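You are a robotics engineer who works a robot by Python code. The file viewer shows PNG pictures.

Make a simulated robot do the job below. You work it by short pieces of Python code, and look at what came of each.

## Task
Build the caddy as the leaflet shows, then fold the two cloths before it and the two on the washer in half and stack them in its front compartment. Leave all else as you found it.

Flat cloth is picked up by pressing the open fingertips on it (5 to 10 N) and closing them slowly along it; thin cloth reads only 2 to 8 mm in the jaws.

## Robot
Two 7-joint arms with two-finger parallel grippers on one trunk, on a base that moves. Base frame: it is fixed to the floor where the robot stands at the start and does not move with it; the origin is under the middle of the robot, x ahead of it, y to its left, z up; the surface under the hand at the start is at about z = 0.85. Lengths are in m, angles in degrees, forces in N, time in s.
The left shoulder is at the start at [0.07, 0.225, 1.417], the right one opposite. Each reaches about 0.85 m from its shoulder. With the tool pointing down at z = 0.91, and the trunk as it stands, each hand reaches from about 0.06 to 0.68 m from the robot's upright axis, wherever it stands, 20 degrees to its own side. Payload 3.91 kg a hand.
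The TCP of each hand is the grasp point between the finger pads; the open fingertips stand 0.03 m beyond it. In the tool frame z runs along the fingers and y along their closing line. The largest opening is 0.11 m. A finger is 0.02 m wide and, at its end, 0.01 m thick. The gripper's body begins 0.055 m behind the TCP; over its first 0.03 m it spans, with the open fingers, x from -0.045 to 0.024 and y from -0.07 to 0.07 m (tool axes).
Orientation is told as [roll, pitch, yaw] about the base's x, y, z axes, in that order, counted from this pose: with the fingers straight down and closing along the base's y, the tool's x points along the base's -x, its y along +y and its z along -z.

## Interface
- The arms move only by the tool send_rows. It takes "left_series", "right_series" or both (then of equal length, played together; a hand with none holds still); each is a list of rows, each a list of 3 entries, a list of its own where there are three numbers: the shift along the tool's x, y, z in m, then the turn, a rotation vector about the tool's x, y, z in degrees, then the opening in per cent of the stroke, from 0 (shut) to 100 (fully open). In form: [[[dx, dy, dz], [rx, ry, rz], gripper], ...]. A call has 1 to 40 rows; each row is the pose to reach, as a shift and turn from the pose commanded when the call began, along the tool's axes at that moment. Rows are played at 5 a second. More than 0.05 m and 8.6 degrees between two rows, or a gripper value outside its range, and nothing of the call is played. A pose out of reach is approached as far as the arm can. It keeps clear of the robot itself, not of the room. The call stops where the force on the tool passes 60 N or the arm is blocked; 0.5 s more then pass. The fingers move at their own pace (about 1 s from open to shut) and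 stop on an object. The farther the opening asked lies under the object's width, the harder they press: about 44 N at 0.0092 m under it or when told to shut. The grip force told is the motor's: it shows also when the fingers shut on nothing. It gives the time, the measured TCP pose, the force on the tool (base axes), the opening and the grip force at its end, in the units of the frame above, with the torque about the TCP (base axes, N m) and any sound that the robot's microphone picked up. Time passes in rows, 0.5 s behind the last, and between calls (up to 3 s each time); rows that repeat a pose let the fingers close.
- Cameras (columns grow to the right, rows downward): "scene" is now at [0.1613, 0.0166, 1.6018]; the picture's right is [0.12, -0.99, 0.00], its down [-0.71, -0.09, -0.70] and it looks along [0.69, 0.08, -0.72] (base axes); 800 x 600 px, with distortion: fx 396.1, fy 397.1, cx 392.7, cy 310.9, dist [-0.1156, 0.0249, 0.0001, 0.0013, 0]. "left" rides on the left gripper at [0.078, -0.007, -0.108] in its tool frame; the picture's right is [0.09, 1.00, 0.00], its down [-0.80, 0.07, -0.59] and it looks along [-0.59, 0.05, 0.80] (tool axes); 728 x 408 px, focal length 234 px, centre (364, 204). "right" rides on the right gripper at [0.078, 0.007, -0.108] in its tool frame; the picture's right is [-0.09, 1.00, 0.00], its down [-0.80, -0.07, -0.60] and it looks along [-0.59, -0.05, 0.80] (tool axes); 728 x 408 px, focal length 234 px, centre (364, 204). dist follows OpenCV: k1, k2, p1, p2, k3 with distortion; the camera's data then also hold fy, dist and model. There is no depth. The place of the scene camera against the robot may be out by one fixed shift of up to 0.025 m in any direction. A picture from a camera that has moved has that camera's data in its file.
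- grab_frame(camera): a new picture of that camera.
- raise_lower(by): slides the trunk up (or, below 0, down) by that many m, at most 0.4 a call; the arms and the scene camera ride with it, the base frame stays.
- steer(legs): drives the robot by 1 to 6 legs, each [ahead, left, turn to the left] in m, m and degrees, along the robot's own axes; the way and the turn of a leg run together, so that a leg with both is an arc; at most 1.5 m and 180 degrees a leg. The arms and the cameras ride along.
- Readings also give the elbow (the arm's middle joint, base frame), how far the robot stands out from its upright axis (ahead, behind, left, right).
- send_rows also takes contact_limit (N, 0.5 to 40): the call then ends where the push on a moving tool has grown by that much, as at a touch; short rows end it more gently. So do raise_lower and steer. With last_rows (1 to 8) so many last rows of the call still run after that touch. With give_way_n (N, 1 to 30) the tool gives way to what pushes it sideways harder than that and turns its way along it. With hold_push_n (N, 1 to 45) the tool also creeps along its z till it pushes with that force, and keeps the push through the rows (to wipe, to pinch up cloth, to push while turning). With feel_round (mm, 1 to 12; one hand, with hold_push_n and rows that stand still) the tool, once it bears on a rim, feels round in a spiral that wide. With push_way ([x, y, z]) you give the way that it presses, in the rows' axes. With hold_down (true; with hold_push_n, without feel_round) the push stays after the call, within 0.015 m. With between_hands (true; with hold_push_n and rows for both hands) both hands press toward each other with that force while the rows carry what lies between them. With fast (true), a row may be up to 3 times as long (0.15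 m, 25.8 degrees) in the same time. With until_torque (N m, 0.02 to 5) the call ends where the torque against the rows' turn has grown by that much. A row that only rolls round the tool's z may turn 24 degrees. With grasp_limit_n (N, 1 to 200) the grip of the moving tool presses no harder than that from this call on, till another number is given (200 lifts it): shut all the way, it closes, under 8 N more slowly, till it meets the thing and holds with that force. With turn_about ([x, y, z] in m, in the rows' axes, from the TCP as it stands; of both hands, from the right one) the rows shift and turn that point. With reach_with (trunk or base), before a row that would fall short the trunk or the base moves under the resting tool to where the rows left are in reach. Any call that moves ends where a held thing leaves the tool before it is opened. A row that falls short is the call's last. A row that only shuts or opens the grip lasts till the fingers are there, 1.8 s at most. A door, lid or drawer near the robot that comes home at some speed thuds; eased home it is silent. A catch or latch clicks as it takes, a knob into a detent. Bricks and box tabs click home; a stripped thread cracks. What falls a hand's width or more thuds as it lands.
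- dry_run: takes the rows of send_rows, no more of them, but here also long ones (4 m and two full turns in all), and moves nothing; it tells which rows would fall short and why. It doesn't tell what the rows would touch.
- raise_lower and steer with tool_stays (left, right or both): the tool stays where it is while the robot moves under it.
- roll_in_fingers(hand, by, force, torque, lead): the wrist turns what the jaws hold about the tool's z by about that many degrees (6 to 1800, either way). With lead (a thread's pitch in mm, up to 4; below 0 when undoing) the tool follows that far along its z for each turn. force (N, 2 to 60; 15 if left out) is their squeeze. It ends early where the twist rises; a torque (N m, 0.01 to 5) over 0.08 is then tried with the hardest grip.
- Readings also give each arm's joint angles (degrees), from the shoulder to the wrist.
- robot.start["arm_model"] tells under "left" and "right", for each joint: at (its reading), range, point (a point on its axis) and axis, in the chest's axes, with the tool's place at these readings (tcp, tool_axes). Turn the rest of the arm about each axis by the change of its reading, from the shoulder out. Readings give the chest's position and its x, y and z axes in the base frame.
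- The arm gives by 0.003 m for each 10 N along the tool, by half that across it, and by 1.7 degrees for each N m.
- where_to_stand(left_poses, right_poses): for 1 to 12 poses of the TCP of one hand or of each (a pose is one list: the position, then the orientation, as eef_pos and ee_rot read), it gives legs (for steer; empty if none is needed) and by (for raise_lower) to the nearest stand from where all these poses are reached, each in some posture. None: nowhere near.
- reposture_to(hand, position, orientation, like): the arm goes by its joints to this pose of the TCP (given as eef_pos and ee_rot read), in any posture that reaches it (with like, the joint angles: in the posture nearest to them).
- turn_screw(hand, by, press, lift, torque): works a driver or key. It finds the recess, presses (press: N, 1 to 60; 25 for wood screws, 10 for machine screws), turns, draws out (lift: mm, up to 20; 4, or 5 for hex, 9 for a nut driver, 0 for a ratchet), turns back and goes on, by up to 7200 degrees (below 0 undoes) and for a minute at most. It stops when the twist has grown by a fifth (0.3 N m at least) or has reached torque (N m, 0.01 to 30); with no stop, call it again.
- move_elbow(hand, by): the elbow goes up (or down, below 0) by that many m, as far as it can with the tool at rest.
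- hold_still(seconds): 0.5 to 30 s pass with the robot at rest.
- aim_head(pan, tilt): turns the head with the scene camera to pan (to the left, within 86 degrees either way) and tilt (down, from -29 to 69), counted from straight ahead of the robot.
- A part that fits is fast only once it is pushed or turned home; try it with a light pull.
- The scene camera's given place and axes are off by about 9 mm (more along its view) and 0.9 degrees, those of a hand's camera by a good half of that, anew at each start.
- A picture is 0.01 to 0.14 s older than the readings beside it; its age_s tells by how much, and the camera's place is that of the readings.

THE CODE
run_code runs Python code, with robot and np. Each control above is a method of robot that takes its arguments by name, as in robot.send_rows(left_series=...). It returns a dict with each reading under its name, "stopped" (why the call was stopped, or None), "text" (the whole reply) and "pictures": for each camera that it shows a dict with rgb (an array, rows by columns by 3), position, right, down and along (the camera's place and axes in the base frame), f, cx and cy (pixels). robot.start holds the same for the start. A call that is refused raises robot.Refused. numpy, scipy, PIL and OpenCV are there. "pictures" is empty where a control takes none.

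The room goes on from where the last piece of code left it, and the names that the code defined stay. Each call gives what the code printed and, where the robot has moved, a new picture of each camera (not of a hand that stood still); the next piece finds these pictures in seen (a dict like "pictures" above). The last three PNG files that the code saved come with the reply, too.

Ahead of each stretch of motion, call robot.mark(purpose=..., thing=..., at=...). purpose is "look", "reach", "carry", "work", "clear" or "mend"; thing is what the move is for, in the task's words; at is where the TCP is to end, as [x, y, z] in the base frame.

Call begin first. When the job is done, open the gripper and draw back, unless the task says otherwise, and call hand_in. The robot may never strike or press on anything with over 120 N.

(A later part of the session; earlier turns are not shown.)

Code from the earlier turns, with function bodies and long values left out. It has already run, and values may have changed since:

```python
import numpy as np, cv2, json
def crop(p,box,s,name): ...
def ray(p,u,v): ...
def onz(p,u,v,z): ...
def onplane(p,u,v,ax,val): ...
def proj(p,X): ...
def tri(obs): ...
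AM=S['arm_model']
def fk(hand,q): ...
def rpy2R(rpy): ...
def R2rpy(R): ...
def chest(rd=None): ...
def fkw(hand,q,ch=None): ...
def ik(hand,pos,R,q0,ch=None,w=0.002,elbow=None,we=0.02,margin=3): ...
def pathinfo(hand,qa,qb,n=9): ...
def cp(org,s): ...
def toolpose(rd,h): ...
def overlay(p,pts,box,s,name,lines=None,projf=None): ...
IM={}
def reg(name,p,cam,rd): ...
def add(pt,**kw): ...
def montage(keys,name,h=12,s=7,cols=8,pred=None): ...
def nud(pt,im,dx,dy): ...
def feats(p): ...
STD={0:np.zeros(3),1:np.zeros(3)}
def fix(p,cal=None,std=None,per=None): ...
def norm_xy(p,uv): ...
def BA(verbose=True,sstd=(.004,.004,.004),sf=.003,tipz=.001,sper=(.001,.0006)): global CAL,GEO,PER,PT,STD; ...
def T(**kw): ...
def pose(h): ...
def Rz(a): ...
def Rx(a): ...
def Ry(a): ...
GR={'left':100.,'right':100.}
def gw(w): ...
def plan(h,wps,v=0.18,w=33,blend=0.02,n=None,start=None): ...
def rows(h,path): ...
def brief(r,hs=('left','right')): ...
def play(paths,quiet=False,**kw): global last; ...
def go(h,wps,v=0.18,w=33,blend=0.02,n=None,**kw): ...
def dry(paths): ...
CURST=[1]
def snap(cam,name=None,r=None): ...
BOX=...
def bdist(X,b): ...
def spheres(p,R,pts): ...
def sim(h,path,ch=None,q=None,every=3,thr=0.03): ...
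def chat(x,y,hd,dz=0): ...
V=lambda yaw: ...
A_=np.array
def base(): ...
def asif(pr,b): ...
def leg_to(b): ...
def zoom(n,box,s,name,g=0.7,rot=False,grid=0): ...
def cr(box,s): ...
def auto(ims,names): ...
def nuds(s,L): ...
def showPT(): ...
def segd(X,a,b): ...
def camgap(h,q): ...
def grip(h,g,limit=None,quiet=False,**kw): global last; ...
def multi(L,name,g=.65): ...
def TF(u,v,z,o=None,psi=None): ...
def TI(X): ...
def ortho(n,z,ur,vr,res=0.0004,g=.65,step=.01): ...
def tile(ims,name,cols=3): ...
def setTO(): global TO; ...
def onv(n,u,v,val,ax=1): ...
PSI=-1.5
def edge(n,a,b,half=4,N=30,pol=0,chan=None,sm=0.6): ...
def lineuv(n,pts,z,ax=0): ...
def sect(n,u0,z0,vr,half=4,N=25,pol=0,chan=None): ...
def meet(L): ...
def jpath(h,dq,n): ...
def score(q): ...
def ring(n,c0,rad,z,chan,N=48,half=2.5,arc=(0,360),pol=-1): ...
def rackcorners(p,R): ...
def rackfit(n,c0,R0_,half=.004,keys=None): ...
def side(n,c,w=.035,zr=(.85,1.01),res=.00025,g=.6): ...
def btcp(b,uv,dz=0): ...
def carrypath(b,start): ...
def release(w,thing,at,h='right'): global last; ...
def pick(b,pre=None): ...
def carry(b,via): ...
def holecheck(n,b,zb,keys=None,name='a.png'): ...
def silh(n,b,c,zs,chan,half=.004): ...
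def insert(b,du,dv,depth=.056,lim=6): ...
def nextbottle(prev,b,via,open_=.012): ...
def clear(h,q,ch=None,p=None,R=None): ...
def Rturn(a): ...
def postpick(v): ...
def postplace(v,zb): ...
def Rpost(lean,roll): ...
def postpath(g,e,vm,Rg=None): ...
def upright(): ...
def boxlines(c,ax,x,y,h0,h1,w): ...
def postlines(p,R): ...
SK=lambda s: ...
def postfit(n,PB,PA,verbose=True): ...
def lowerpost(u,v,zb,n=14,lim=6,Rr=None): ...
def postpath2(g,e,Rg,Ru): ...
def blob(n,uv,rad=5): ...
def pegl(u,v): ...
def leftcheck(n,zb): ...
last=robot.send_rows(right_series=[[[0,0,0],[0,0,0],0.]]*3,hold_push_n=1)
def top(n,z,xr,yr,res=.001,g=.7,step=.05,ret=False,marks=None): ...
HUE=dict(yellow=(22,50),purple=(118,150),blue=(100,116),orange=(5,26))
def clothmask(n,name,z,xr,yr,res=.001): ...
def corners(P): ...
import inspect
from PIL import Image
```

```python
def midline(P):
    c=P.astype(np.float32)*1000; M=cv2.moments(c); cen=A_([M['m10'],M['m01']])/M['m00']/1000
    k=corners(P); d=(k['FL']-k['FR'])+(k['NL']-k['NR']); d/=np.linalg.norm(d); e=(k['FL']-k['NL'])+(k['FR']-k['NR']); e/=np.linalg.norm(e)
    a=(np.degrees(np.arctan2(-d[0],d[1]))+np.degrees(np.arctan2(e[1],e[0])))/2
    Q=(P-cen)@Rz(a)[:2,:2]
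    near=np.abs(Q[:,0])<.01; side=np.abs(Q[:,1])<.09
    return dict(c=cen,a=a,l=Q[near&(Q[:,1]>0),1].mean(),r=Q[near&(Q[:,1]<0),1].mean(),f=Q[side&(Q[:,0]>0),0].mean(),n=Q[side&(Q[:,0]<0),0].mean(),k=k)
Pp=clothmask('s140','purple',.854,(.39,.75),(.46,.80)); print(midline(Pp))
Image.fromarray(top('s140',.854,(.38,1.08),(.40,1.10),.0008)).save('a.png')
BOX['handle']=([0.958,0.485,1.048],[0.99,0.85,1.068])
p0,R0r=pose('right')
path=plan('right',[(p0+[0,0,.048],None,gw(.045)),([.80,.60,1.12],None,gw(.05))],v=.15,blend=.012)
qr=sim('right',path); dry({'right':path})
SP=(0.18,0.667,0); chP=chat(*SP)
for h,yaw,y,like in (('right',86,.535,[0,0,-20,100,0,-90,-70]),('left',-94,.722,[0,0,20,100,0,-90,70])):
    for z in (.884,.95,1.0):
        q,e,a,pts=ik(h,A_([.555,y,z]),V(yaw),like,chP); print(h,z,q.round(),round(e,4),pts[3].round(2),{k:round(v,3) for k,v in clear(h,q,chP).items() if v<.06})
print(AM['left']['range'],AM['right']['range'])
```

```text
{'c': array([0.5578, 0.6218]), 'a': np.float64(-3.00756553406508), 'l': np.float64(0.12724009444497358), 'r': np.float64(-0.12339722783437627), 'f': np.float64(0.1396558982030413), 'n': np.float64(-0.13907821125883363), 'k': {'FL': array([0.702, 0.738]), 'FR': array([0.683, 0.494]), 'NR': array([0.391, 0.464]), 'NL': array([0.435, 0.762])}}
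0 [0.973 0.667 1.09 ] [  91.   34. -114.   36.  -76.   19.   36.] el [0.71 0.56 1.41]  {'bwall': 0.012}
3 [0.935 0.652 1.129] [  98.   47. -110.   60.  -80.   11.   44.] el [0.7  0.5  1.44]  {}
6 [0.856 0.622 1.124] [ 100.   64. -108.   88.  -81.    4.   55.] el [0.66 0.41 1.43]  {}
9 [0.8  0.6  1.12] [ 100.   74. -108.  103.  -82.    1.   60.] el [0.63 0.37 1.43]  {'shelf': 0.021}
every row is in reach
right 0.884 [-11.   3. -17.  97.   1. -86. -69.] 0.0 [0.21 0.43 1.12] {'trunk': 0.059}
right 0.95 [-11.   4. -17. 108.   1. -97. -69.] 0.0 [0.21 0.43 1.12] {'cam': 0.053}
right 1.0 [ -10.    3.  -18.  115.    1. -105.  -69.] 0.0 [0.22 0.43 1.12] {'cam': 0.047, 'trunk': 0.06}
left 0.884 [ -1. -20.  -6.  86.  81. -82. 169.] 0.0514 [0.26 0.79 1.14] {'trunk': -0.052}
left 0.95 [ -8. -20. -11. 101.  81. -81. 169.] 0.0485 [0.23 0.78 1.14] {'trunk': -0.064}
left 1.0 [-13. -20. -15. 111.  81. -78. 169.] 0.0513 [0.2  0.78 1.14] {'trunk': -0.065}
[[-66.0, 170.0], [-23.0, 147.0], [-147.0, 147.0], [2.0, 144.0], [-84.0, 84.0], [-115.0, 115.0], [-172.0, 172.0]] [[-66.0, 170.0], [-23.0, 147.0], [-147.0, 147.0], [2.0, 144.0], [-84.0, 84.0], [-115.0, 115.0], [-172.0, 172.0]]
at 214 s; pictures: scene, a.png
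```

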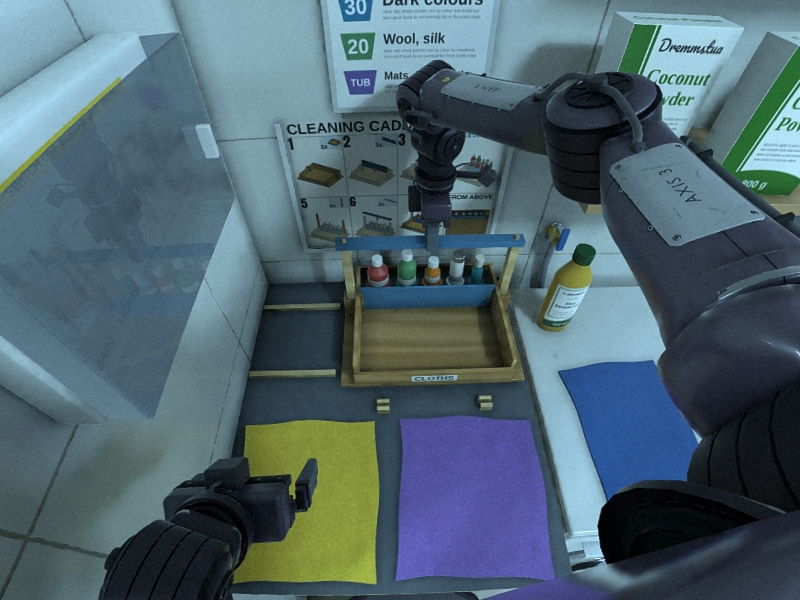

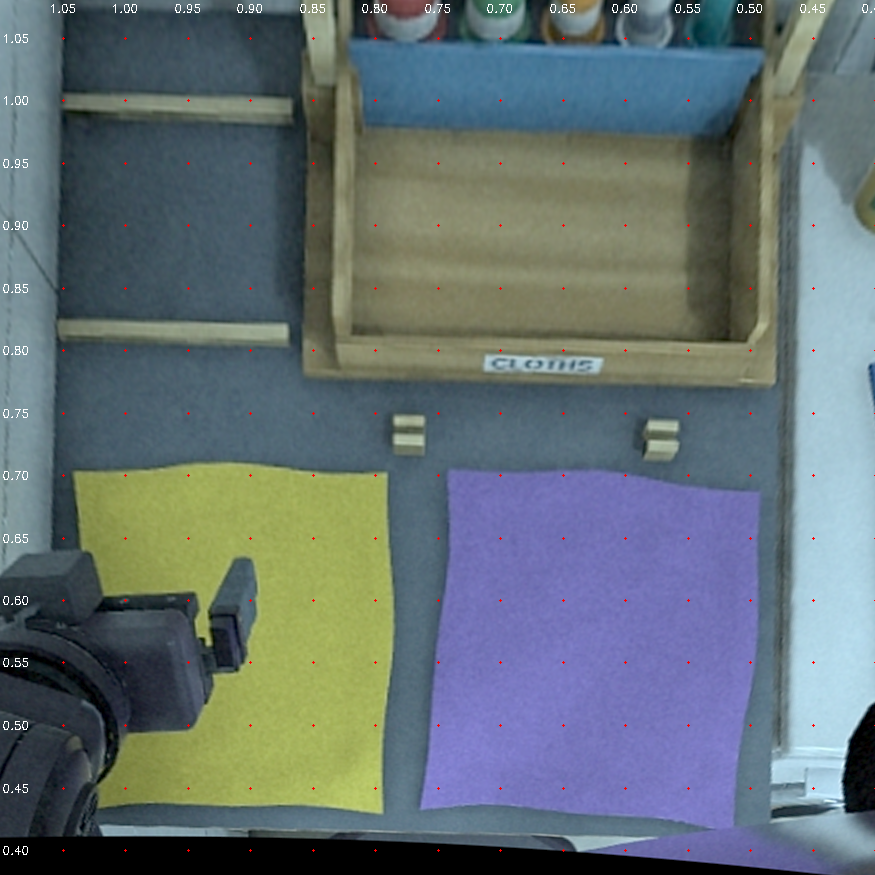

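```python
LK=[0,0,-20,100,0,-90,-70]
for z in (.884,.95,1.0):
    q,e,a,pts=ik('left',A_([.565,.722,z]),V(-93),LK,chP); print(z,q.round(),round(e,4),pts[3].round(2),{k:round(v,3) for k,v in clear('left',q,chP).items() if v<.06})
path=plan('right',[(p0+[0,0,.048],None,gw(.045)),([.83,.667,1.125],None,gw(.05))],v=.15,blend=.012)
qr=sim('right',path)
ql=A_(last['left_joint angles'])
b0=base(); lg=leg_to(SP); print(lg)
def arc(b0,lg,t):
    th=np.radians(lg[2])*t; d=A_(lg[:2])*t
    if abs(th)>1e-6: d=(A_([[np.sin(th),-(1-np.cos(th))],[1-np.cos(th),np.sin(th)]])/th)@d
    return np.r_[b0[:2]+Rz(b0[2])[:2,:2]@d,b0[2]+lg[2]*t]
for t in np.linspace(0,1,6):
    b=arc(b0,lg,t); ch=chat(*b)
    for h,q in (('left',ql),('right',qr)):
        p,R,pts=fkw(h,q,ch); print(round(t,1),h,p.round(3),pts[3].round(2),{k:round(v,3) for k,v in clear(h,q,ch).items() if v<.06})
qe,_,_,_=ik('right',A_([.555,.535,.98]),V(87),[-10,8,-18,110,0,-100,-70],chP)
for t in np.linspace(0,1,11):
    q=qr+(qe-qr)*t; p,R,pts=fkw('right',q,chP); print(q.round(),p.round(3),R2rpy(R).round(),pts[3].round(2),{k:round(v,3) for k,v in clear('right',q,chP).items() if v<.06})
```

```text
0.884 [ -4.   2. -28.  90.   2. -86. -67.] 0.0 [0.25 0.89 1.12] {'cam': 0.058, 'trunk': 0.042}
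0.95 [ -4.   2. -28. 101.   1. -97. -66.] 0.0 [0.25 0.89 1.12] {'cam': 0.05, 'trunk': 0.043}
1.0 [  -3.    1.  -28.  108.    0. -105.  -65.] 0.0 [0.25 0.89 1.12] {'cam': 0.043, 'trunk': 0.04}
0 [0.973 0.667 1.091] [  91.   34. -114.   36.  -76.   19.   36.] el [0.71 0.56 1.41]  {'bwall': 0.012}
3 [0.925 0.667 1.129] [  98.   47. -109.   63.  -80.   11.   47.] el [0.7  0.5  1.44]  {}
6 [0.838 0.667 1.125] [  99.   60. -106.   91.  -81.    4.   62.] el [0.68 0.44 1.43]  {}
7 [0.83  0.667 1.125] [  99.   60. -106.   93.  -81.    4.   64.] el [0.67 0.43 1.43]  {}
[-0.06454281808069828, -0.048823855842616795, -29.9]
0.0 left [0.519 0.914 1.118] [0.11 1.07 1.15] {'lwall': 0.036, 'fuse': 0.034, 'cam': 0.043}
0.0 right [0.827 0.666 1.129] [0.67 0.43 1.44] {}
0.2 left [0.529 0.868 1.118] [0.14 1.07 1.15] {'lwall': 0.041, 'fuse': 0.021, 'cam': 0.043}
0.2 right [0.81  0.59  1.129] [0.63 0.37 1.44] {'shelf': 0.014, 'powder': 0.048}
0.4 left [0.535 0.821 1.118] [0.16 1.06 1.15] {'lwall': 0.038, 'fuse': 0.057, 'cam': 0.043}
0.4 right [0.785 0.516 1.129] [0.58 0.32 1.44] {'shelf': 0.0, 'powder': 0.028}
0.6 left [0.536 0.774 1.118] [0.19 1.05 1.15] {'lwall': 0.036, 'cam': 0.043}
0.6 right [0.752 0.444 1.129] [0.53 0.27 1.44] {'shelf': 0.0, 'powder': 0.024}
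0.8 left [0.532 0.728 1.118] [0.22 1.04 1.15] {'lwall': 0.022, 'cam': 0.043}
0.8 right [0.713 0.377 1.129] [0.47 0.22 1.44] {'shelf': 0.035, 'powder': 0.056}
1.0 left [0.523 0.682 1.118] [0.24 1.03 1.15] {'lwall': 0.003, 'cam': 0.043}
1.0 right [0.666 0.314 1.129] [0.41 0.19 1.44] {}
[  99.   60. -106.   93.  -81.    4.   64.] [0.666 0.314 1.129] [-0. -0. 59.] [0.41 0.19 1.44] {}
[ 88.  55. -97.  95. -73.  -7.  50.] [0.703 0.386 1.1  ] [-9. -3. 79.] [0.44 0.21 1.41] {}
[ 77.  49. -88.  97. -65. -17.  37.] [0.724 0.47  1.081] [-19.  -5.  97.] [0.45 0.23 1.37] {}
[ 66.  43. -80.  99. -56. -28.  24.] [0.731 0.552 1.074] [-29.  -5. 109.] [0.46 0.25 1.33] {}
[ 55.  38. -71. 101. -48. -38.  10.] [0.73  0.618 1.08 ] [-38.  -4. 115.] [0.46 0.27 1.28] {}
[ 44.  32. -62. 103. -40. -49.  -3.] [0.727 0.659 1.092] [-44.  -2. 116.] [0.44 0.3  1.23] {}
[ 33.  26. -53. 104. -32. -59. -17.] [0.722 0.67  1.098] [-46.  -1. 111.] [0.41 0.32 1.19] {}
[ 22.  21. -44. 106. -24. -70. -30.] [0.71  0.653 1.089] [-42.  -1. 105.] [0.37 0.35 1.16] {'cam': 0.054}
[ 12.  15. -35. 108. -15. -80. -43.] [0.684 0.618 1.062] [-33.   0.  97.] [0.32 0.37 1.13] {'cam': 0.048}
[  1.   9. -26. 110.  -7. -91. -57.] [0.633 0.575 1.021] [-18.   1.  92.] [0.27 0.4  1.12] {'cam': 0.047}
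[ -10.    4.  -18.  112.    1. -102.  -70.] [0.555 0.535 0.98 ] [-0.  0. 87.] [0.21 0.43 1.12] {'cam': 0.051}
at 214 s; pictures: none, as the robot has not moved
```

```python
def TRAYR(yaw,lean): return Rz(PSI)@Ry(-lean)@V(yaw)
print(PSI,TF(-.12,0,1.0))
def chk(h,p,R,ch,like=LK,thr=.04,tag=''):
    q,e,a,pts=ik(h,A_(p),R,like,ch); print(' ',tag,h,A_(p).round(3),q.round(),'ERR %.3f'%e if e>.001 else '',pts[3].round(2),{k:round(v,3) for k,v in clear(h,q,ch).items() if v<thr}); return q
for S in [(0.13,.667,0),(0.15,.667,0),(0.15,.72,0)]:
    ch=chat(*S); print(S)
    for h,q in (('left',ql),('right',qr)):
        p,R,pts=fkw(h,q,ch); print('  arrive',h,p.round(3),pts[3].round(2),{k:round(v,3) for k,v in clear(h,q,ch).items() if v<.06})
    for h,s in (('left',1),('right',-1)):
        chk(h,[.56,.625+s*.092,.884],V(-3-s*90),ch,tag='pick')
        for u,z,ln in ((-.125,1.0,40),(-.24,.895,40)):
            chk(h,TF(u,s*.092,z),TRAYR(-s*90,ln),ch,like=[40,0,-20,60,0,-60,-70],tag='lay')
```

```text
-1.5 [0.9296 0.6679 1.    ]
(0.13, 0.667, 0)
  arrive left [0.473 0.682 1.118] [0.19 1.03 1.15] {'lwall': 0.05, 'cam': 0.043}
  arrive right [0.616 0.314 1.129] [0.36 0.19 1.44] {}
  pick left [0.56  0.717 0.884] [  4.  -2. -25.  82.   1. -86. -68.]  [0.24 0.87 1.12] {'trunk': 0.032}
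  lay left [0.927 0.76  1.   ] [ 62.  -9. -20.   7.   0. -29. -69.] ERR 0.013 [0.47 0.83 1.29] {'handle': 0.036}
  lay left [0.812 0.763 0.895] [ 31.  -2. -26.  42.   6. -34. -69.]  [0.37 0.87 1.17] {'tray': 0.015}
  pick right [0.56  0.533 0.884] [ -1.   0. -15.  87.  -1. -86. -72.]  [0.21 0.44 1.12] {}
  lay right [0.922 0.576 1.   ] [ 62. -10. -26.   7.   0. -30. -61.] ERR 0.011 [0.47 0.5  1.29] {'handle': 0.037}
  lay right [0.807 0.579 0.895] [ 31.  -4. -29.  41.  10. -36. -67.]  [0.37 0.47 1.17] {'tray': 0.015}
(0.15, 0.667, 0)
  arrive left [0.493 0.682 1.118] [0.21 1.03 1.15] {'lwall': 0.031, 'cam': 0.043}
  arrive right [0.636 0.314 1.129] [0.38 0.19 1.44] {}
  pick left [0.56  0.717 0.884] [  1.  -1. -27.  85.   1. -86. -67.]  [0.24 0.88 1.12] {'trunk': 0.034}
  lay left [0.927 0.76  1.   ] [ 56.  -8. -21.  18.   1. -35. -69.]  [0.47 0.84 1.27] {'handle': 0.023}
  lay left [0.812 0.763 0.895] [ 26.  -0. -27.  50.   7. -37. -69.]  [0.37 0.88 1.16] {'tray': 0.015}
  pick right [0.56  0.533 0.884] [ -5.   1. -15.  91.  -0. -87. -71.]  [0.21 0.44 1.12] {}
  lay right [0.922 0.576 1.   ] [ 54.  -8. -23.  21.   3. -37. -66.]  [0.47 0.49 1.26] {'handle': 0.025}
  lay right [0.807 0.579 0.895] [ 26.  -2. -30.  49.  11. -38. -67.]  [0.37 0.46 1.16] {'tray': 0.015}
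(0.15, 0.72, 0)
  arrive left [0.493 0.735 1.118] [0.21 1.08 1.15] {'lwall': 0.015, 'cam': 0.043}
  arrive right [0.636 0.367 1.129] [0.38 0.24 1.44] {}
  pick left [0.56  0.717 0.884] [  5.  -4. -34.  80.   4. -86. -63.]  [0.26 0.91 1.12] {'trunk': 0.023}
  lay left [0.927 0.76  1.   ] [ 61. -14. -28.   7.   0. -31. -60.] ERR 0.008 [0.48 0.86 1.29] {'handle': 0.03}
  lay left [0.812 0.763 0.895] [ 30.  -6. -32.  43.  11. -36. -67.]  [0.38 0.9  1.17] {'tray': 0.015}
  pick right [0.56  0.533 0.884] [ -7.   1.  -6.  93.  -4. -86. -77.]  [0.2  0.49 1.12] {}
  lay right [0.922 0.576 1.   ] [ 49.  -2. -19.  31.   0. -40. -70.]  [0.46 0.51 1.23] {'handle': 0.025}
  lay right [0.807 0.579 0.895] [ 24.   3. -25.  54.   6. -38. -68.]  [0.36 0.48 1.15] {'tray': 0.015}
at 214 s; pictures: none, as the robot has not moved
```

```python
SP=(0.155,0.66,0); chP=chat(*SP)
path=plan('right',[(p0+[0,0,.048],None,gw(.045)),([.79,.68,1.12],None,gw(.05))],v=.15,blend=.012,start=(p0,R0r))
qr=sim('right',path,every=20); lg=leg_to(SP)
for t in np.linspace(0,1,6):
    b=arc(b0,lg,t); ch=chat(*b)
    print(round(t,1),[{k:round(v,3) for k,v in clear(h,q,ch).items() if v<.06} for h,q in (('left',ql),('right',qr))])
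release(.044,'handle',[.79,.68,1.12]); brief(last,('right',))
p1,R1=pose('right')
r=go('right',[(p1+[0,0,.048],R0r,gw(.045)),([.79,.68,1.12],R0r,gw(.05))],v=.15,blend=.012)
snap('scene','s141'); snap('right','r141')
```

```text
0 [0.973 0.667 1.09 ] [  91.   34. -114.   36.  -76.   19.   36.] el [0.71 0.56 1.41]  {'bwall': 0.012}
9 [0.79 0.68 1.12] [  98.   62. -105.  102.  -81.    2.   71.] el [0.67 0.42 1.43]  {}
0.0 [{'lwall': 0.036, 'fuse': 0.034, 'cam': 0.043}, {}]
0.2 [{'lwall': 0.045, 'fuse': 0.026, 'cam': 0.043}, {'shelf': 0.058}]
0.4 [{'lwall': 0.048, 'cam': 0.043}, {'shelf': 0.032}]
0.6 [{'lwall': 0.051, 'cam': 0.043}, {'shelf': 0.046}]
0.8 [{'lwall': 0.043, 'cam': 0.043}, {}]
1.0 [{'lwall': 0.029, 'cam': 0.043}, {}]
t=215.0 stopped=None
 right: [0.9724, 0.6678, 1.0833] [0.1, 0.0, 88.3] F=[-0.9, -0.1, 0.8] M=[-0.01, -0.13, 0.02] w=0.0439 g=0.1 q=[90.2, 34.9, -113.1, 37.4, -75.6, 18.2, 36.3] el=[0.704, 0.563, 1.408]
 right joints allow a turn about the tool's z of: [140.0, -230.0] | stops so far: 1
t=217.5 stopped=None
 right: [0.7893, 0.6792, 1.1183] [-0.2, -0.1, 88.2] F=[1.3, 0.2, 0.7] M=[0.06, 0.24, 0.05] w=0.0502 g=0.1 q=[105.0, 62.0, -115.0, 103.9, -76.7, 3.7, 72.4] el=[0.664, 0.426, 1.448]
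 right joints allow a turn about the tool's z of: [100.0, -250.0] | stops so far: 1
at 217 s; pictures: scene, right
```

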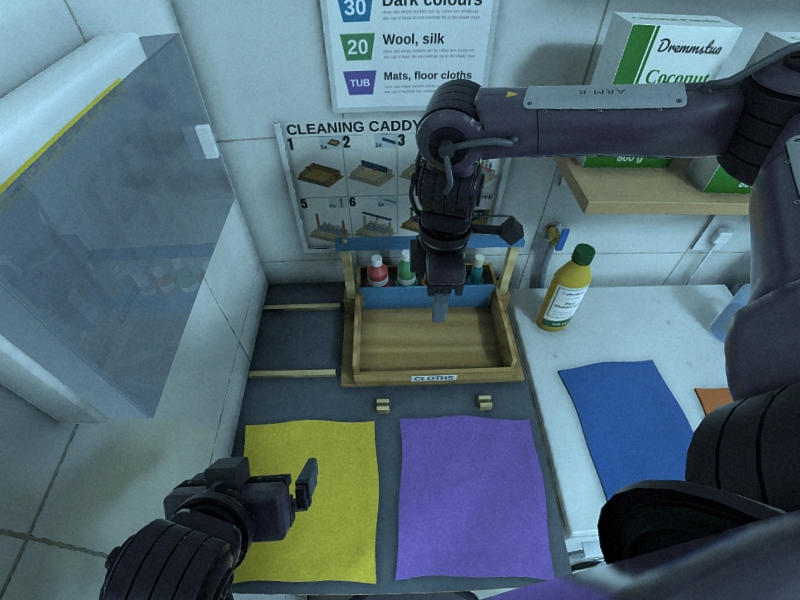

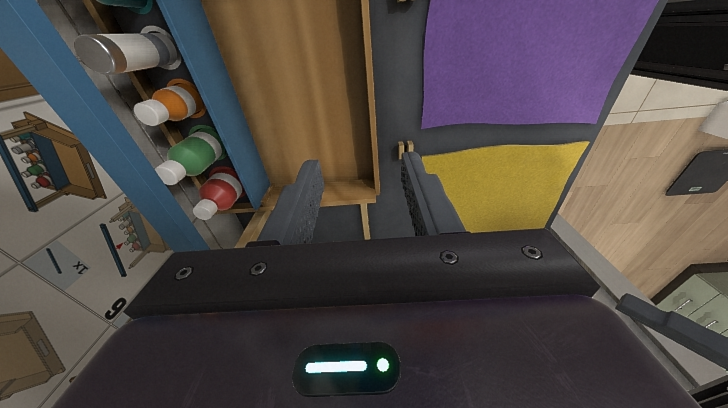

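```python
robot.mark(purpose="reach",thing="purple cloth",at=[0.555,0.535,0.884])
last=robot.steer(legs=[leg_to(SP)]); brief(last); print(base())
last=robot.aim_head(pan=0,tilt=55)
CURST[0]=4; STD[4]=np.zeros(3)
snap('scene','s142')
Image.fromarray(top('s142',.854,(.38,1.08),(.40,1.10),.0008)).save('a.png')
```

```text
t=220.0 stopped=None
 left: [0.5048, 0.6746, 1.1136] [-1.7, -36.9, -27.5] F=[-0.3, 0.0, -0.2] M=[-0.02, 0.03, 0.03] w=0.1099 g=0.0 q=[-4.1, 29.9, -49.5, 138.9, 8.4, -79.4, 22.9] el=[0.226, 1.024, 1.147]
 right: [0.6109, 0.3341, 1.1189] [-0.2, -0.2, 57.8] F=[0.4, 1.6, 1.1] M=[0.0, 0.12, 0.18] w=0.0502 g=0.0 q=[105.1, 62.0, -115.0, 104.0, -76.8, 3.7, 72.4] el=[0.375, 0.179, 1.448]
 stops so far: 1
[ 0.1531  0.6611 -0.5   ]
at 221 s; pictures: scene, right, left, a.png
```

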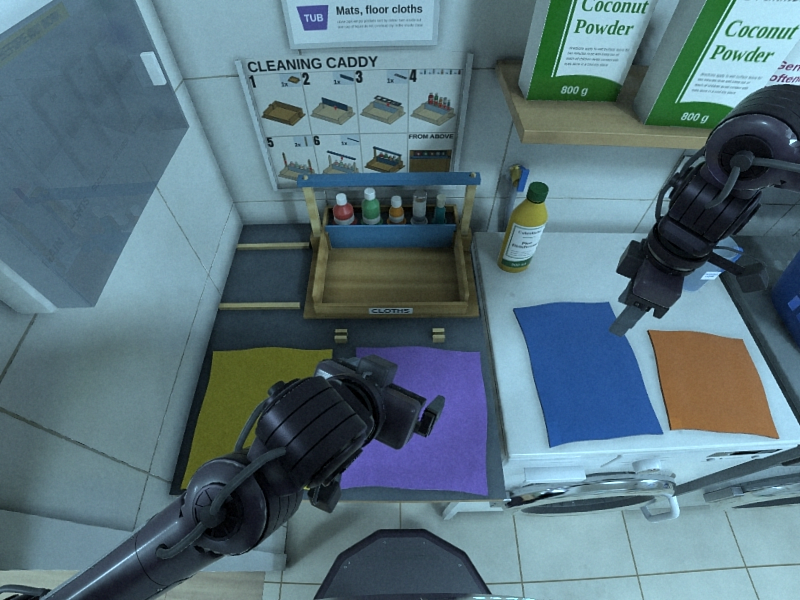

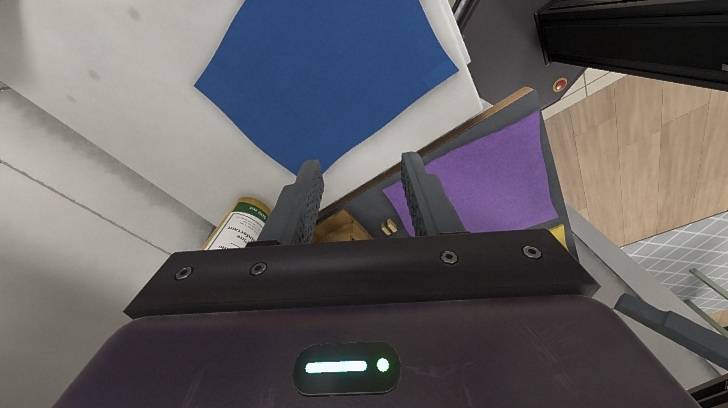

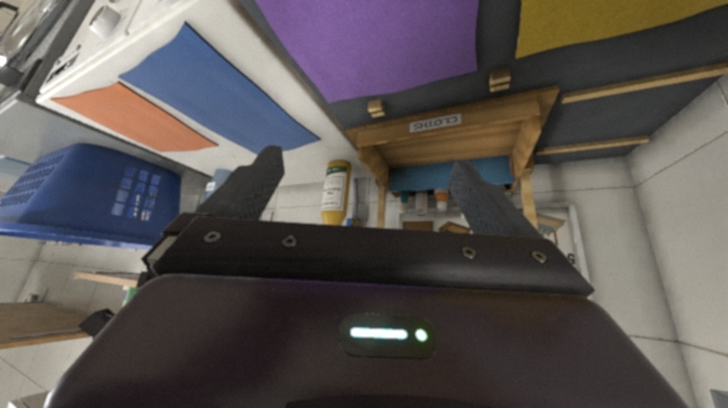

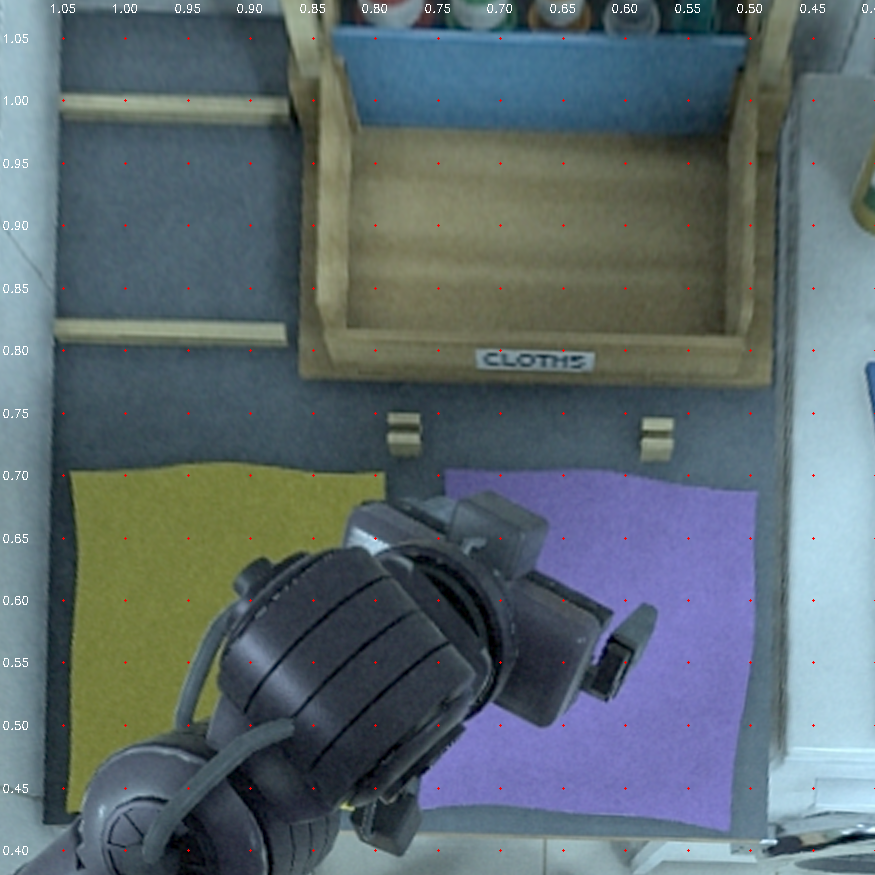

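```python
def segd(a,b,c,d):
    A=a+(b-a)*np.linspace(0,1,12)[:,None]; B=c+(d-c)*np.linspace(0,1,12)[:,None]; return np.linalg.norm(A[:,None]-B[None],axis=2).min()
def armgap(ql,qr,ch=None):
    out=[]
    for h,q in (('left',ql),('right',qr)):
        p,R,pts=fkw(h,q,ch); cam=p+R@[.085,0,-.108]
        out.append([(pts[3],pts[5],.05),(pts[5],p-R[:,2]*.1,.045),(p+R@[-.01,-.06,-.075],p+R@[-.01,.06,-.075],.035),(cam,cam+R@[0,0,-.01],.025),(p-R[:,2]*.06,p+R[:,2]*.03,.012)])
    return min(segd(a,b,c,d)-r1-r2 for a,b,r1 in out[0] for c,d,r2 in out[1])
CP=A_([.5615,.6275]); aP=-3.5
def pinchpts(c,a,d): return {h:np.r_[c+s*d*(Rz(a)@[0,1,0])[:2],0] for h,s in (('left',1),('right',-1))}
PP=pinchpts(CP,aP,.09); print(PP)
pathL=plan('left',[(PP['left']+[-.01,.01,1.02],Ry(-12)@V(aP-80),gw(.06)),(PP['left']+[0,0,.93],V(aP-90),gw(.05))],v=.16,w=36)
qle=sim('left',pathL,every=2,thr=.04); dry({'left':pathL})
qr=A_(last['right_joint angles']); ql=A_(last['left_joint angles'])
for end in ([.556,.535,.98],[.556,.46,.98]):
    qe,_,_,_=ik('right',A_(end),V(aP+90),[-5,8,-18,105,0,-100,-70])
    for t in np.linspace(0,1,11):
        q=qr+(qe-qr)*t; p,R,pts=fkw('right',q); print(q.round(),p.round(3),R2rpy(R).round(),pts[3].round(2),{k:round(v,3) for k,v in clear('right',q).items() if v<.06},'gap now %.3f then %.3f'%(armgap(ql,q),armgap(qle,q)))
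```

```text
{'left': array([0.567 , 0.7173, 0.    ]), 'right': array([0.556 , 0.5377, 0.    ])}
Traceback (most recent call last):
  File "code18", line 79, in sim
    q,e,a,pts=ik(h,p,R,q,ch,margin=1.5); c=clear(h,q,ch)
                                           ~~~~~^^^^^^^^
  File "code77", line 4, in clear
    c=_clear2(h,q,ch,p,R); e=fk(h,q)[2][3]; c['trunk']=float(np.hypot(max(abs(e[0])-.06,0),max(abs(e[1])-.10,0))-.08); return c
  File "code33", line 11, in clear
    c=_clear(h,q,ch,p,R); c['cam']=camgap(h,q)-0.04; return c
                                   ~~~~~~^^^^^
  File "code33", line 7, in camgap
    return float(min(segd(C,pts[3],pts[4]).min(),segd(C,pts[4],pts[5]).min()))
                     ~~~~^^^^^^^^^^^^^^^^^
TypeError: segd() missing 1 required positional argument: 'd'
at 221 s; pictures: none, as the robot has not moved
```

```python
segseg=segd
def segd(C,a,b):
    C=np.atleast_2d(C); d=b-a; t=np.clip((C-a)@d/max(d@d,1e-12),0,1); return np.linalg.norm(C-(a+t[:,None]*d),axis=1)
def armgap(ql,qr,ch=None):
    out=[]
    for h,q in (('left',ql),('right',qr)):
        p,R,pts=fkw(h,q,ch); cam=p+R@[.085,0,-.108]
        out.append([(pts[3],pts[5],.05),(pts[5],p-R[:,2]*.1,.045),(p+R@[-.01,-.06,-.075],p+R@[-.01,.06,-.075],.035),(cam,cam+R@[0,0,-.01],.025),(p-R[:,2]*.06,p+R[:,2]*.03,.012)])
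    return min(segseg(a,b,c,d)-r1-r2 for a,b,r1 in out[0] for c,d,r2 in out[1])
qle=sim('left',pathL,every=2,thr=.04); dry({'left':pathL})
qr=A_(last['right_joint angles']); ql=A_(last['left_joint angles'])
for end in ([.556,.535,.98],[.556,.46,.98]):
    qe,_,_,_=ik('right',A_(end),V(aP+90),[-5,8,-18,105,0,-100,-70])
    for t in np.linspace(0,1,11):
        q=qr+(qe-qr)*t; p,R,pts=fkw('right',q); print(q.round(),p.round(3),R2rpy(R).round(),pts[3].round(2),{k:round(v,3) for k,v in clear('right',q).items() if v<.06},'gap now %.3f then %.3f'%(armgap(ql,q),armgap(qle,q)))
```

```text
0 [0.506 0.676 1.112] [ -7.  27. -46. 138.   7. -79.  19.] el [0.21 1.01 1.14]  {}
2 [0.514 0.684 1.097] [-15.  16. -35. 135.   1. -82.   1.] el [0.17 0.96 1.13]  {'cam': 0.037}
4 [0.526 0.696 1.077] [-16.   8. -29. 131.  -6. -87. -15.] el [0.17 0.92 1.12]  {'cam': 0.03}
6 [0.537 0.707 1.057] [-13.   5. -26. 126. -11. -92. -25.] el [0.18 0.9  1.12]  {'cam': 0.025}
8 [0.548 0.718 1.037] [ -9.   4. -24. 120. -15. -95. -34.] el [0.2  0.9  1.12]  {'cam': 0.024}
10 [0.558 0.725 1.007] [ -5.   4. -24. 113. -19. -97. -41.] el [0.22 0.9  1.12]  {'cam': 0.028}
12 [0.565 0.72  0.951] [ -2.  -0. -21.  99. -22. -95. -48.] el [0.24 0.88 1.12]  {'cam': 0.035, 'trunk': 0.034}
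14 [0.567 0.717 0.93 ] [ -1.  -2. -20.  94. -23. -94. -50.] el [0.24 0.87 1.12]  {'cam': 0.038, 'trunk': 0.03}
every row is in reach
[ 105.   62. -115.  104.  -77.    4.   72.] [0.608 0.332 1.12 ] [-0. -0. 58.] [0.37 0.17 1.45] {} gap now 0.223 then 0.268
[  94.   56. -105.  104.  -69.   -7.   58.] [0.65  0.401 1.101] [-10.  -5.  79.] [0.4  0.19 1.42] {} gap now 0.190 then 0.216
[ 83.  50. -96. 105. -61. -17.  44.] [0.678 0.484 1.091] [-21.  -6.  97.] [0.43 0.21 1.39] {} gap now 0.156 then 0.156
[ 72.  44. -86. 105. -53. -28.  30.] [0.692 0.565 1.094] [-32.  -6. 109.] [0.44 0.24 1.34] {} gap now 0.108 then 0.095
[ 61.  38. -76. 105. -46. -39.  15.] [0.698 0.631 1.108] [-42.  -5. 116.] [0.44 0.26 1.3 ] {} gap now 0.071 then 0.042
[ 50.  32. -67. 106. -38. -49.   1.] [0.702 0.671 1.125] [-49.  -3. 116.] [0.43 0.29 1.25] {} gap now 0.059 then 0.007
[ 39.  26. -57. 106. -30. -60. -13.] [0.705 0.679 1.133] [-50.  -2. 111.] [0.41 0.31 1.21] {} gap now 0.054 then -0.005
[ 28.  20. -47. 107. -22. -70. -27.] [0.703 0.659 1.122] [-46.  -1. 104.] [0.37 0.34 1.17] {'cam': 0.053} gap now 0.042 then -0.002
[ 17.  14. -38. 107. -14. -81. -42.] [0.683 0.62  1.087] [-36.   0.  96.] [0.32 0.37 1.14] {'cam': 0.046} gap now 0.034 then 0.015
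[  6.   8. -28. 107.  -7. -92. -56.] [0.635 0.575 1.035] [-20.   1.  90.] [0.27 0.4  1.12] {'cam': 0.045} gap now 0.035 then 0.050
[  -5.    2.  -18.  108.    1. -102.  -70.] [0.556 0.535 0.98 ] [-0.  0. 86.] [0.22 0.43 1.11] {'cam': 0.05, 'trunk': 0.053} gap now 0.051 then 0.088
[ 105.   62. -115.  104.  -77.    4.   72.] [0.608 0.332 1.12 ] [-0. -0. 58.] [0.37 0.17 1.45] {} gap now 0.223 then 0.268
[  94.   56. -104.  105.  -69.   -7.   57.] [0.653 0.407 1.107] [-10.  -5.  80.] [0.41 0.19 1.42] {} gap now 0.188 then 0.213
[ 82.  50. -93. 105. -62. -17.  42.] [0.682 0.495 1.104] [-22.  -7. 100.] [0.43 0.21 1.39] {} gap now 0.152 then 0.151
[ 71.  44. -82. 106. -54. -28.  26.] [0.698 0.579 1.116] [-34.  -6. 113.] [0.44 0.24 1.34] {} gap now 0.110 then 0.090
[ 60.  38. -71. 107. -46. -39.  11.] [0.707 0.642 1.139] [-45.  -4. 119.] [0.44 0.26 1.29] {} gap now 0.085 then 0.044
[ 48.  31. -60. 107. -39. -49.  -5.] [0.716 0.672 1.164] [-53.  -2. 118.] [0.43 0.29 1.25] {} gap now 0.087 then 0.025
[ 37.  25. -49. 108. -31. -60. -20.] [0.726 0.665 1.174] [-54.  -0. 112.] [0.4  0.32 1.2 ] {} gap now 0.079 then 0.029
[ 26.  19. -38. 108. -23. -70. -35.] [0.727 0.627 1.158] [-50.   0. 104.] [0.36 0.34 1.16] {'cam': 0.055} gap now 0.071 then 0.044
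[ 14.  13. -27. 109. -16. -81. -51.] [0.707 0.57  1.112] [-38.   2.  96.] [0.31 0.37 1.13] {'cam': 0.052} gap now 0.070 then 0.069
[  3.   7. -16. 110.  -8. -91. -66.] [0.651 0.509 1.046] [-21.   2.  90.] [0.26 0.4  1.12] {'cam': 0.054} gap now 0.079 then 0.113
[  -8.    1.   -5.  110.   -1. -102.  -81.] [0.556 0.46  0.98 ] [-0.  0. 86.] [0.2  0.43 1.11] {'cam': 0.06, 'trunk': 0.05} gap now 0.104 then 0.162
at 221 s; pictures: scene
```

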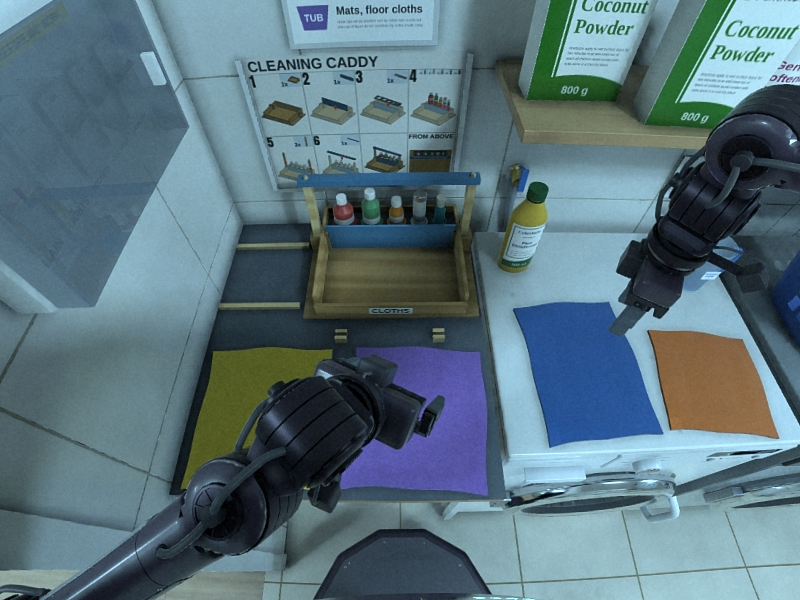

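```python
p,R,pts=fkw('left',qle); print(qle.round(1),p,R2rpy(R),pts.round(3))
print(R2rpy(pathL[-1][1]),R2rpy(V(-93.5)))
q,e,a,pts=ik('left',pathL[-1][0],pathL[-1][1],LK); print(q.round(1),e,a,pts.round(3))
print([ (np.round(a,2)) for a in AM['left']['axis']])
```

```text
[ -0.7  -1.6 -19.8  93.9 -22.7 -94.1 -50.3] [0.567  0.7173 0.93  ] [  0.0001   0.     -93.5   ] [[0.229 0.813 1.416]
 [0.23  0.883 1.416]
 [0.229 0.881 1.326]
 [0.245 0.868 1.116]
 [0.513 0.768 1.115]
 [0.567 0.717 1.12 ]
 [0.567 0.717 1.065]]
[  0.    0.  -93.5] [  0.    0.  -93.5]
[ -0.9   0.2 -25.5  94.8   0.4 -93.9 -67.6] 1.8059237480429987e-06 0.001226385142381289 [[0.229 0.813 1.416]
 [0.23  0.883 1.416]
 [0.229 0.884 1.326]
 [0.244 0.876 1.116]
 [0.5   0.75  1.115]
 [0.567 0.717 1.12 ]
 [0.567 0.717 1.065]]
[array([ 0., -1., -0.]), array([ 0.93,  0.  , -0.37]), array([-0.1 , -0.96, -0.25]), array([-0.18,  0.27, -0.95]), array([-0.42, -0.89, -0.17]), array([-0.9 ,  0.43, -0.  ]), array([-0.01, -0.  ,  1.  ])]
at 221 s; pictures: none, as the robot has not moved
```

```python
end=A_([.556,.495,.965]); qe,_,_,_=ik('right',end,V(aP+90),[-5,10,-15,105,0,-100,-70]); print(qe.round())
print(min(armgap(ql,qr+(qe-qr)*t) for t in np.linspace(0,1,21)))
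robot.mark(purpose="reach",thing="purple cloth",at=[float(PP['right'][0]),float(PP['right'][1]),0.884])
last=robot.reposture_to(hand='right',position=end.tolist(),orientation=[0,0,aP+90],like=[float(x) for x in qe]); brief(last)
snap('scene','s143'); snap('right','r143')
```

```text
[  -8.    2.  -11.  107.   -0. -100.  -76.]
0.05189894047056644
t=226.6 stopped=None
 left: [0.5049, 0.6761, 1.1135] [-1.8, -36.9, -27.4] F=[0.4, -0.3, -0.4] M=[-0.08, -0.01, 0.11] w=0.1099 g=0.1 q=[-4.2, 29.7, -49.2, 138.7, 7.8, -79.3, 23.1] el=[0.226, 1.023, 1.147]
 right: [0.556, 0.4946, 0.9652] [0.0, 0.1, 86.6] F=[-0.1, 0.0, 0.9] M=[-0.01, -0.11, 0.24] w=0.0502 g=0.1 q=[-8.4, 1.2, -9.8, 108.1, -2.5, -99.5, -75.0] el=[0.2, 0.435, 1.116]
 stops so far: 1
at 227 s; pictures: scene, right
```

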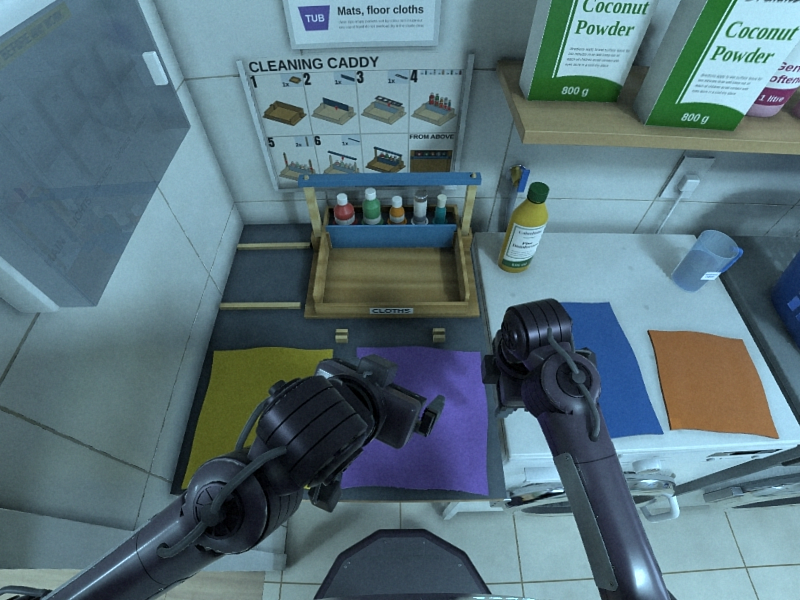

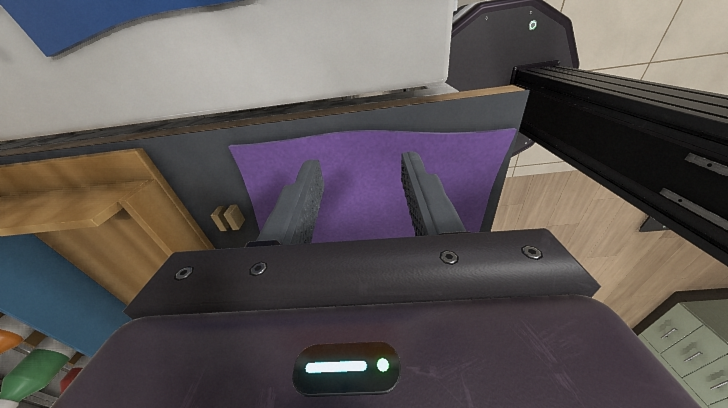

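```python
f=fix(IM['r143'])
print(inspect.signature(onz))
for uv in [(229,145),(516,128)]: print(onz(f,uv,.854))
Image.fromarray(np.hstack([top('r143',.854,(.39,.75),(.46,.80),.0006),top('s143',.854,(.39,.75),(.46,.80),.0006)])).save('a.png')
```

```text
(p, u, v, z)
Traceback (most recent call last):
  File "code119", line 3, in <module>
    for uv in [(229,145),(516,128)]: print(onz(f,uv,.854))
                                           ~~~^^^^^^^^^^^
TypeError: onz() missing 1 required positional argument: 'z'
at 227 s; pictures: none, as the robot has not moved
```

```python
for uv in [(229,145),(516,128)]: print(onz(f,*uv,.854))
Image.fromarray(np.hstack([top('r143',.854,(.39,.75),(.46,.80),.0006),top('s143',.854,(.39,.75),(.46,.80),.0006)])).save('a.png')
```

```text
[0.6835 0.4926 0.854 ]
[0.416  0.5153 0.854 ]
at 227 s; pictures: a.png
```

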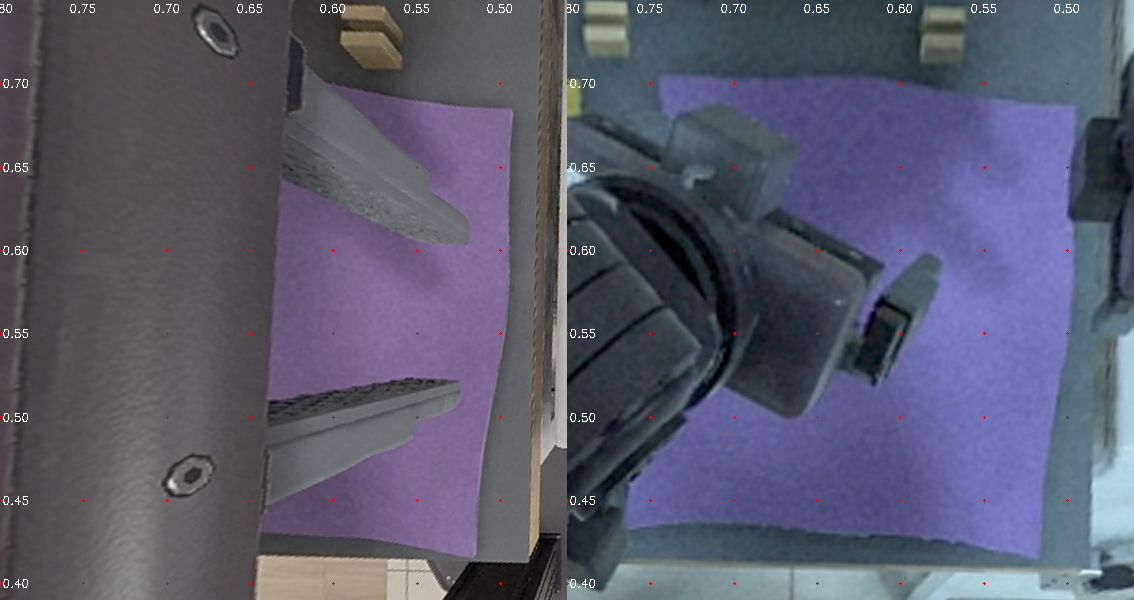

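```python
CP=A_([.5605,.626]); aP=-4.2; PP=pinchpts(CP,aP,.09); print(PP)
pathL=plan('left',[(PP['left']+[-.01,.01,1.02],Ry(-12)@V(aP-80),gw(.06)),(PP['left']+[0,0,.93],V(aP-90),gw(.05)),(PP['left']+[0,0,.890],None,None)],v=.16,w=36,blend=.015)
pathR=plan('right',[(PP['right']+[0,0,.92],V(aP+90),gw(.05)),(PP['right']+[0,0,.890],None,None)],v=.06,blend=.012,n=len(pathL))
sim('left',pathL,every=4); sim('right',pathR,every=8); dry({'left':pathL,'right':pathR})
r=play({'left':pathL,'right':pathR})
snap('scene','s144'); snap('right','r144'); snap('left','l144')
```

```text
{'left': array([0.5671, 0.7158, 0.    ]), 'right': array([0.5539, 0.5362, 0.    ])}
0 [0.506 0.677 1.111] [ -8.  26. -44. 138.   6. -79.  18.] el [0.2  1.   1.14]  {}
4 [0.529 0.699 1.071] [-15.   6. -28. 129.  -8. -89. -18.] el [0.17 0.91 1.12]  {'cam': 0.028}
8 [0.552 0.721 1.029] [ -7.   5. -25. 117. -17. -97. -36.] el [0.21 0.9  1.12]  {'cam': 0.025}
12 [0.567 0.716 0.923] [ -0.  -1. -21.  93. -23. -92. -49.] el [0.25 0.87 1.12]  {}
14 [0.567 0.716 0.89 ] [  1.   1. -22.  87. -22. -87. -49.] el [0.25 0.88 1.12]  {}
0 [0.556 0.495 0.965] [  -8.    1.  -10.  107.   -2. -100.  -75.] el [0.2  0.43 1.12]  {}
8 [0.554 0.533 0.92 ] [ -7.   2. -17.  99.  -1. -92. -69.] el [0.21 0.43 1.11]  {}
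14 [0.554 0.536 0.89 ] [ -6.   2. -18.  94.  -0. -88. -68.] el [0.21 0.43 1.11]  {}
every row is in reach
t=230.2 stopped=None
 left: [0.5669, 0.716, 0.8903] [0.1, -0.2, -94.1] F=[-0.3, -0.4, -0.4] M=[-0.02, 0.02, 0.14] w=0.0498 g=0.0 q=[0.5, 0.8, -22.8, 87.7, -22.8, -87.2, -47.8] el=[0.251, 0.884, 1.116]
 right: [0.5537, 0.5363, 0.8897] [0.2, -0.1, 85.8] F=[0.6, 0.2, 1.4] M=[0.06, 0.1, 0.21] w=0.0502 g=0.1 q=[-6.9, 2.1, -17.1, 94.9, -1.1, -87.7, -68.1] el=[0.208, 0.433, 1.115]
 left joints allow a turn about the tool's z of: [250.0, -170.0] | right joints allow a turn about the tool's z of: [160.0, -210.0] | stops so far: 1
at 230 s; pictures: scene, right, left
```

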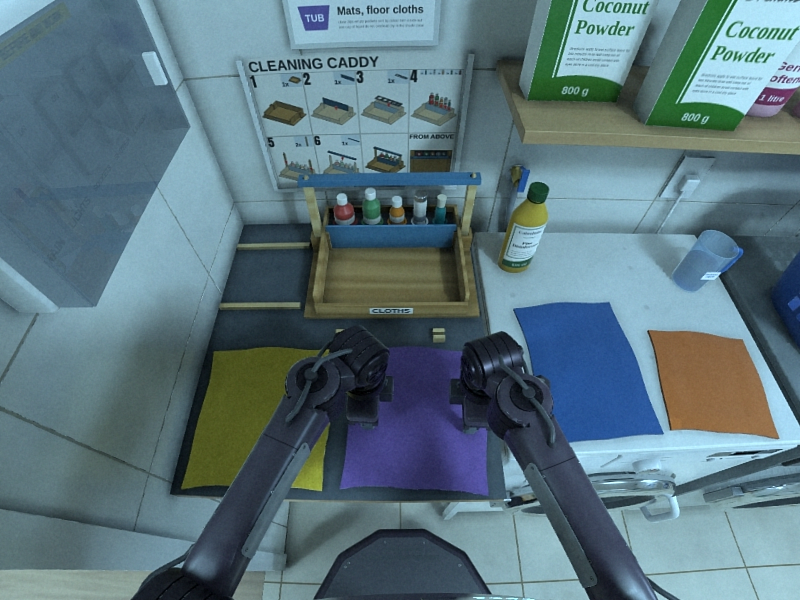

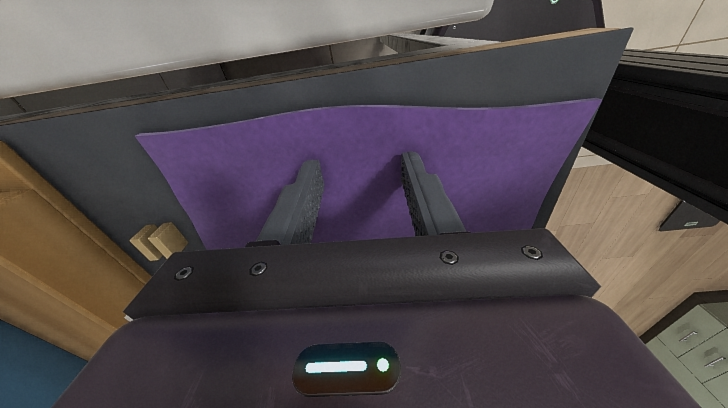

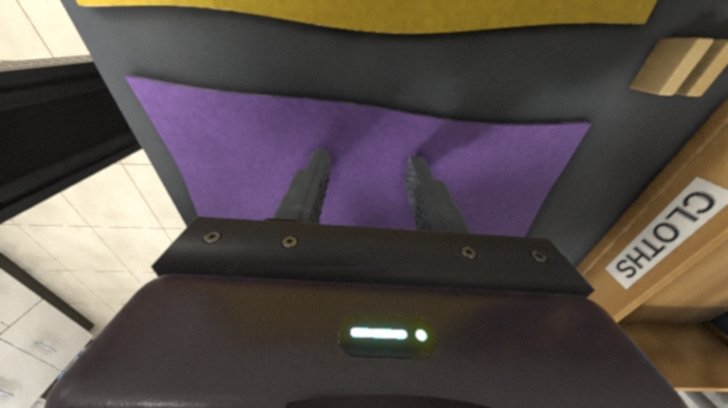

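```python
def pinch(thing,F=7,n0=6,n1=8,hs=('left','right')):
    global last
    robot.mark(purpose="work",thing=thing,at=[float(x) for x in pose(hs[-1])[0]-[0,0,.006]])
    ser={h+'_series':[[[0,0,0],[0,0,0],float(g)] for g in [GR[h]]*n0+list(np.linspace(GR[h],0,n1+1)[1:])+[0,0]] for h in hs}
    last=robot.send_rows(**ser,hold_push_n=F)
    for h in hs: GR[h]=0
    brief(last,hs)
pinch('purple cloth')
snap('scene','s145'); snap('right','r145'); snap('left','l145')
```

```text
t=240.0 stopped=None
 left: [0.5676, 0.7158, 0.8838] [0.1, -0.1, -94.2] F=[0.0, -0.9, 6.9] M=[-0.04, 0.15, 0.1] w=0.0076 g=5.7 q=[1.3, 1.0, -23.3, 85.9, -22.6, -86.2, -47.7] el=[0.255, 0.885, 1.116]
 right: [0.5542, 0.5369, 0.8837] [0.2, -0.3, 85.8] F=[-0.5, 2.0, 6.9] M=[0.04, 0.24, 0.18] w=0.0043 g=44.1 q=[-6.5, 1.7, -16.7, 93.4, -1.5, -86.6, -68.2] el=[0.21, 0.435, 1.115]
 left joints allow a turn about the tool's z of: [250.0, -160.0] | right joints allow a turn about the tool's z of: [150.0, -250.0] | stops so far: 1
at 240 s; pictures: scene, right, left
```

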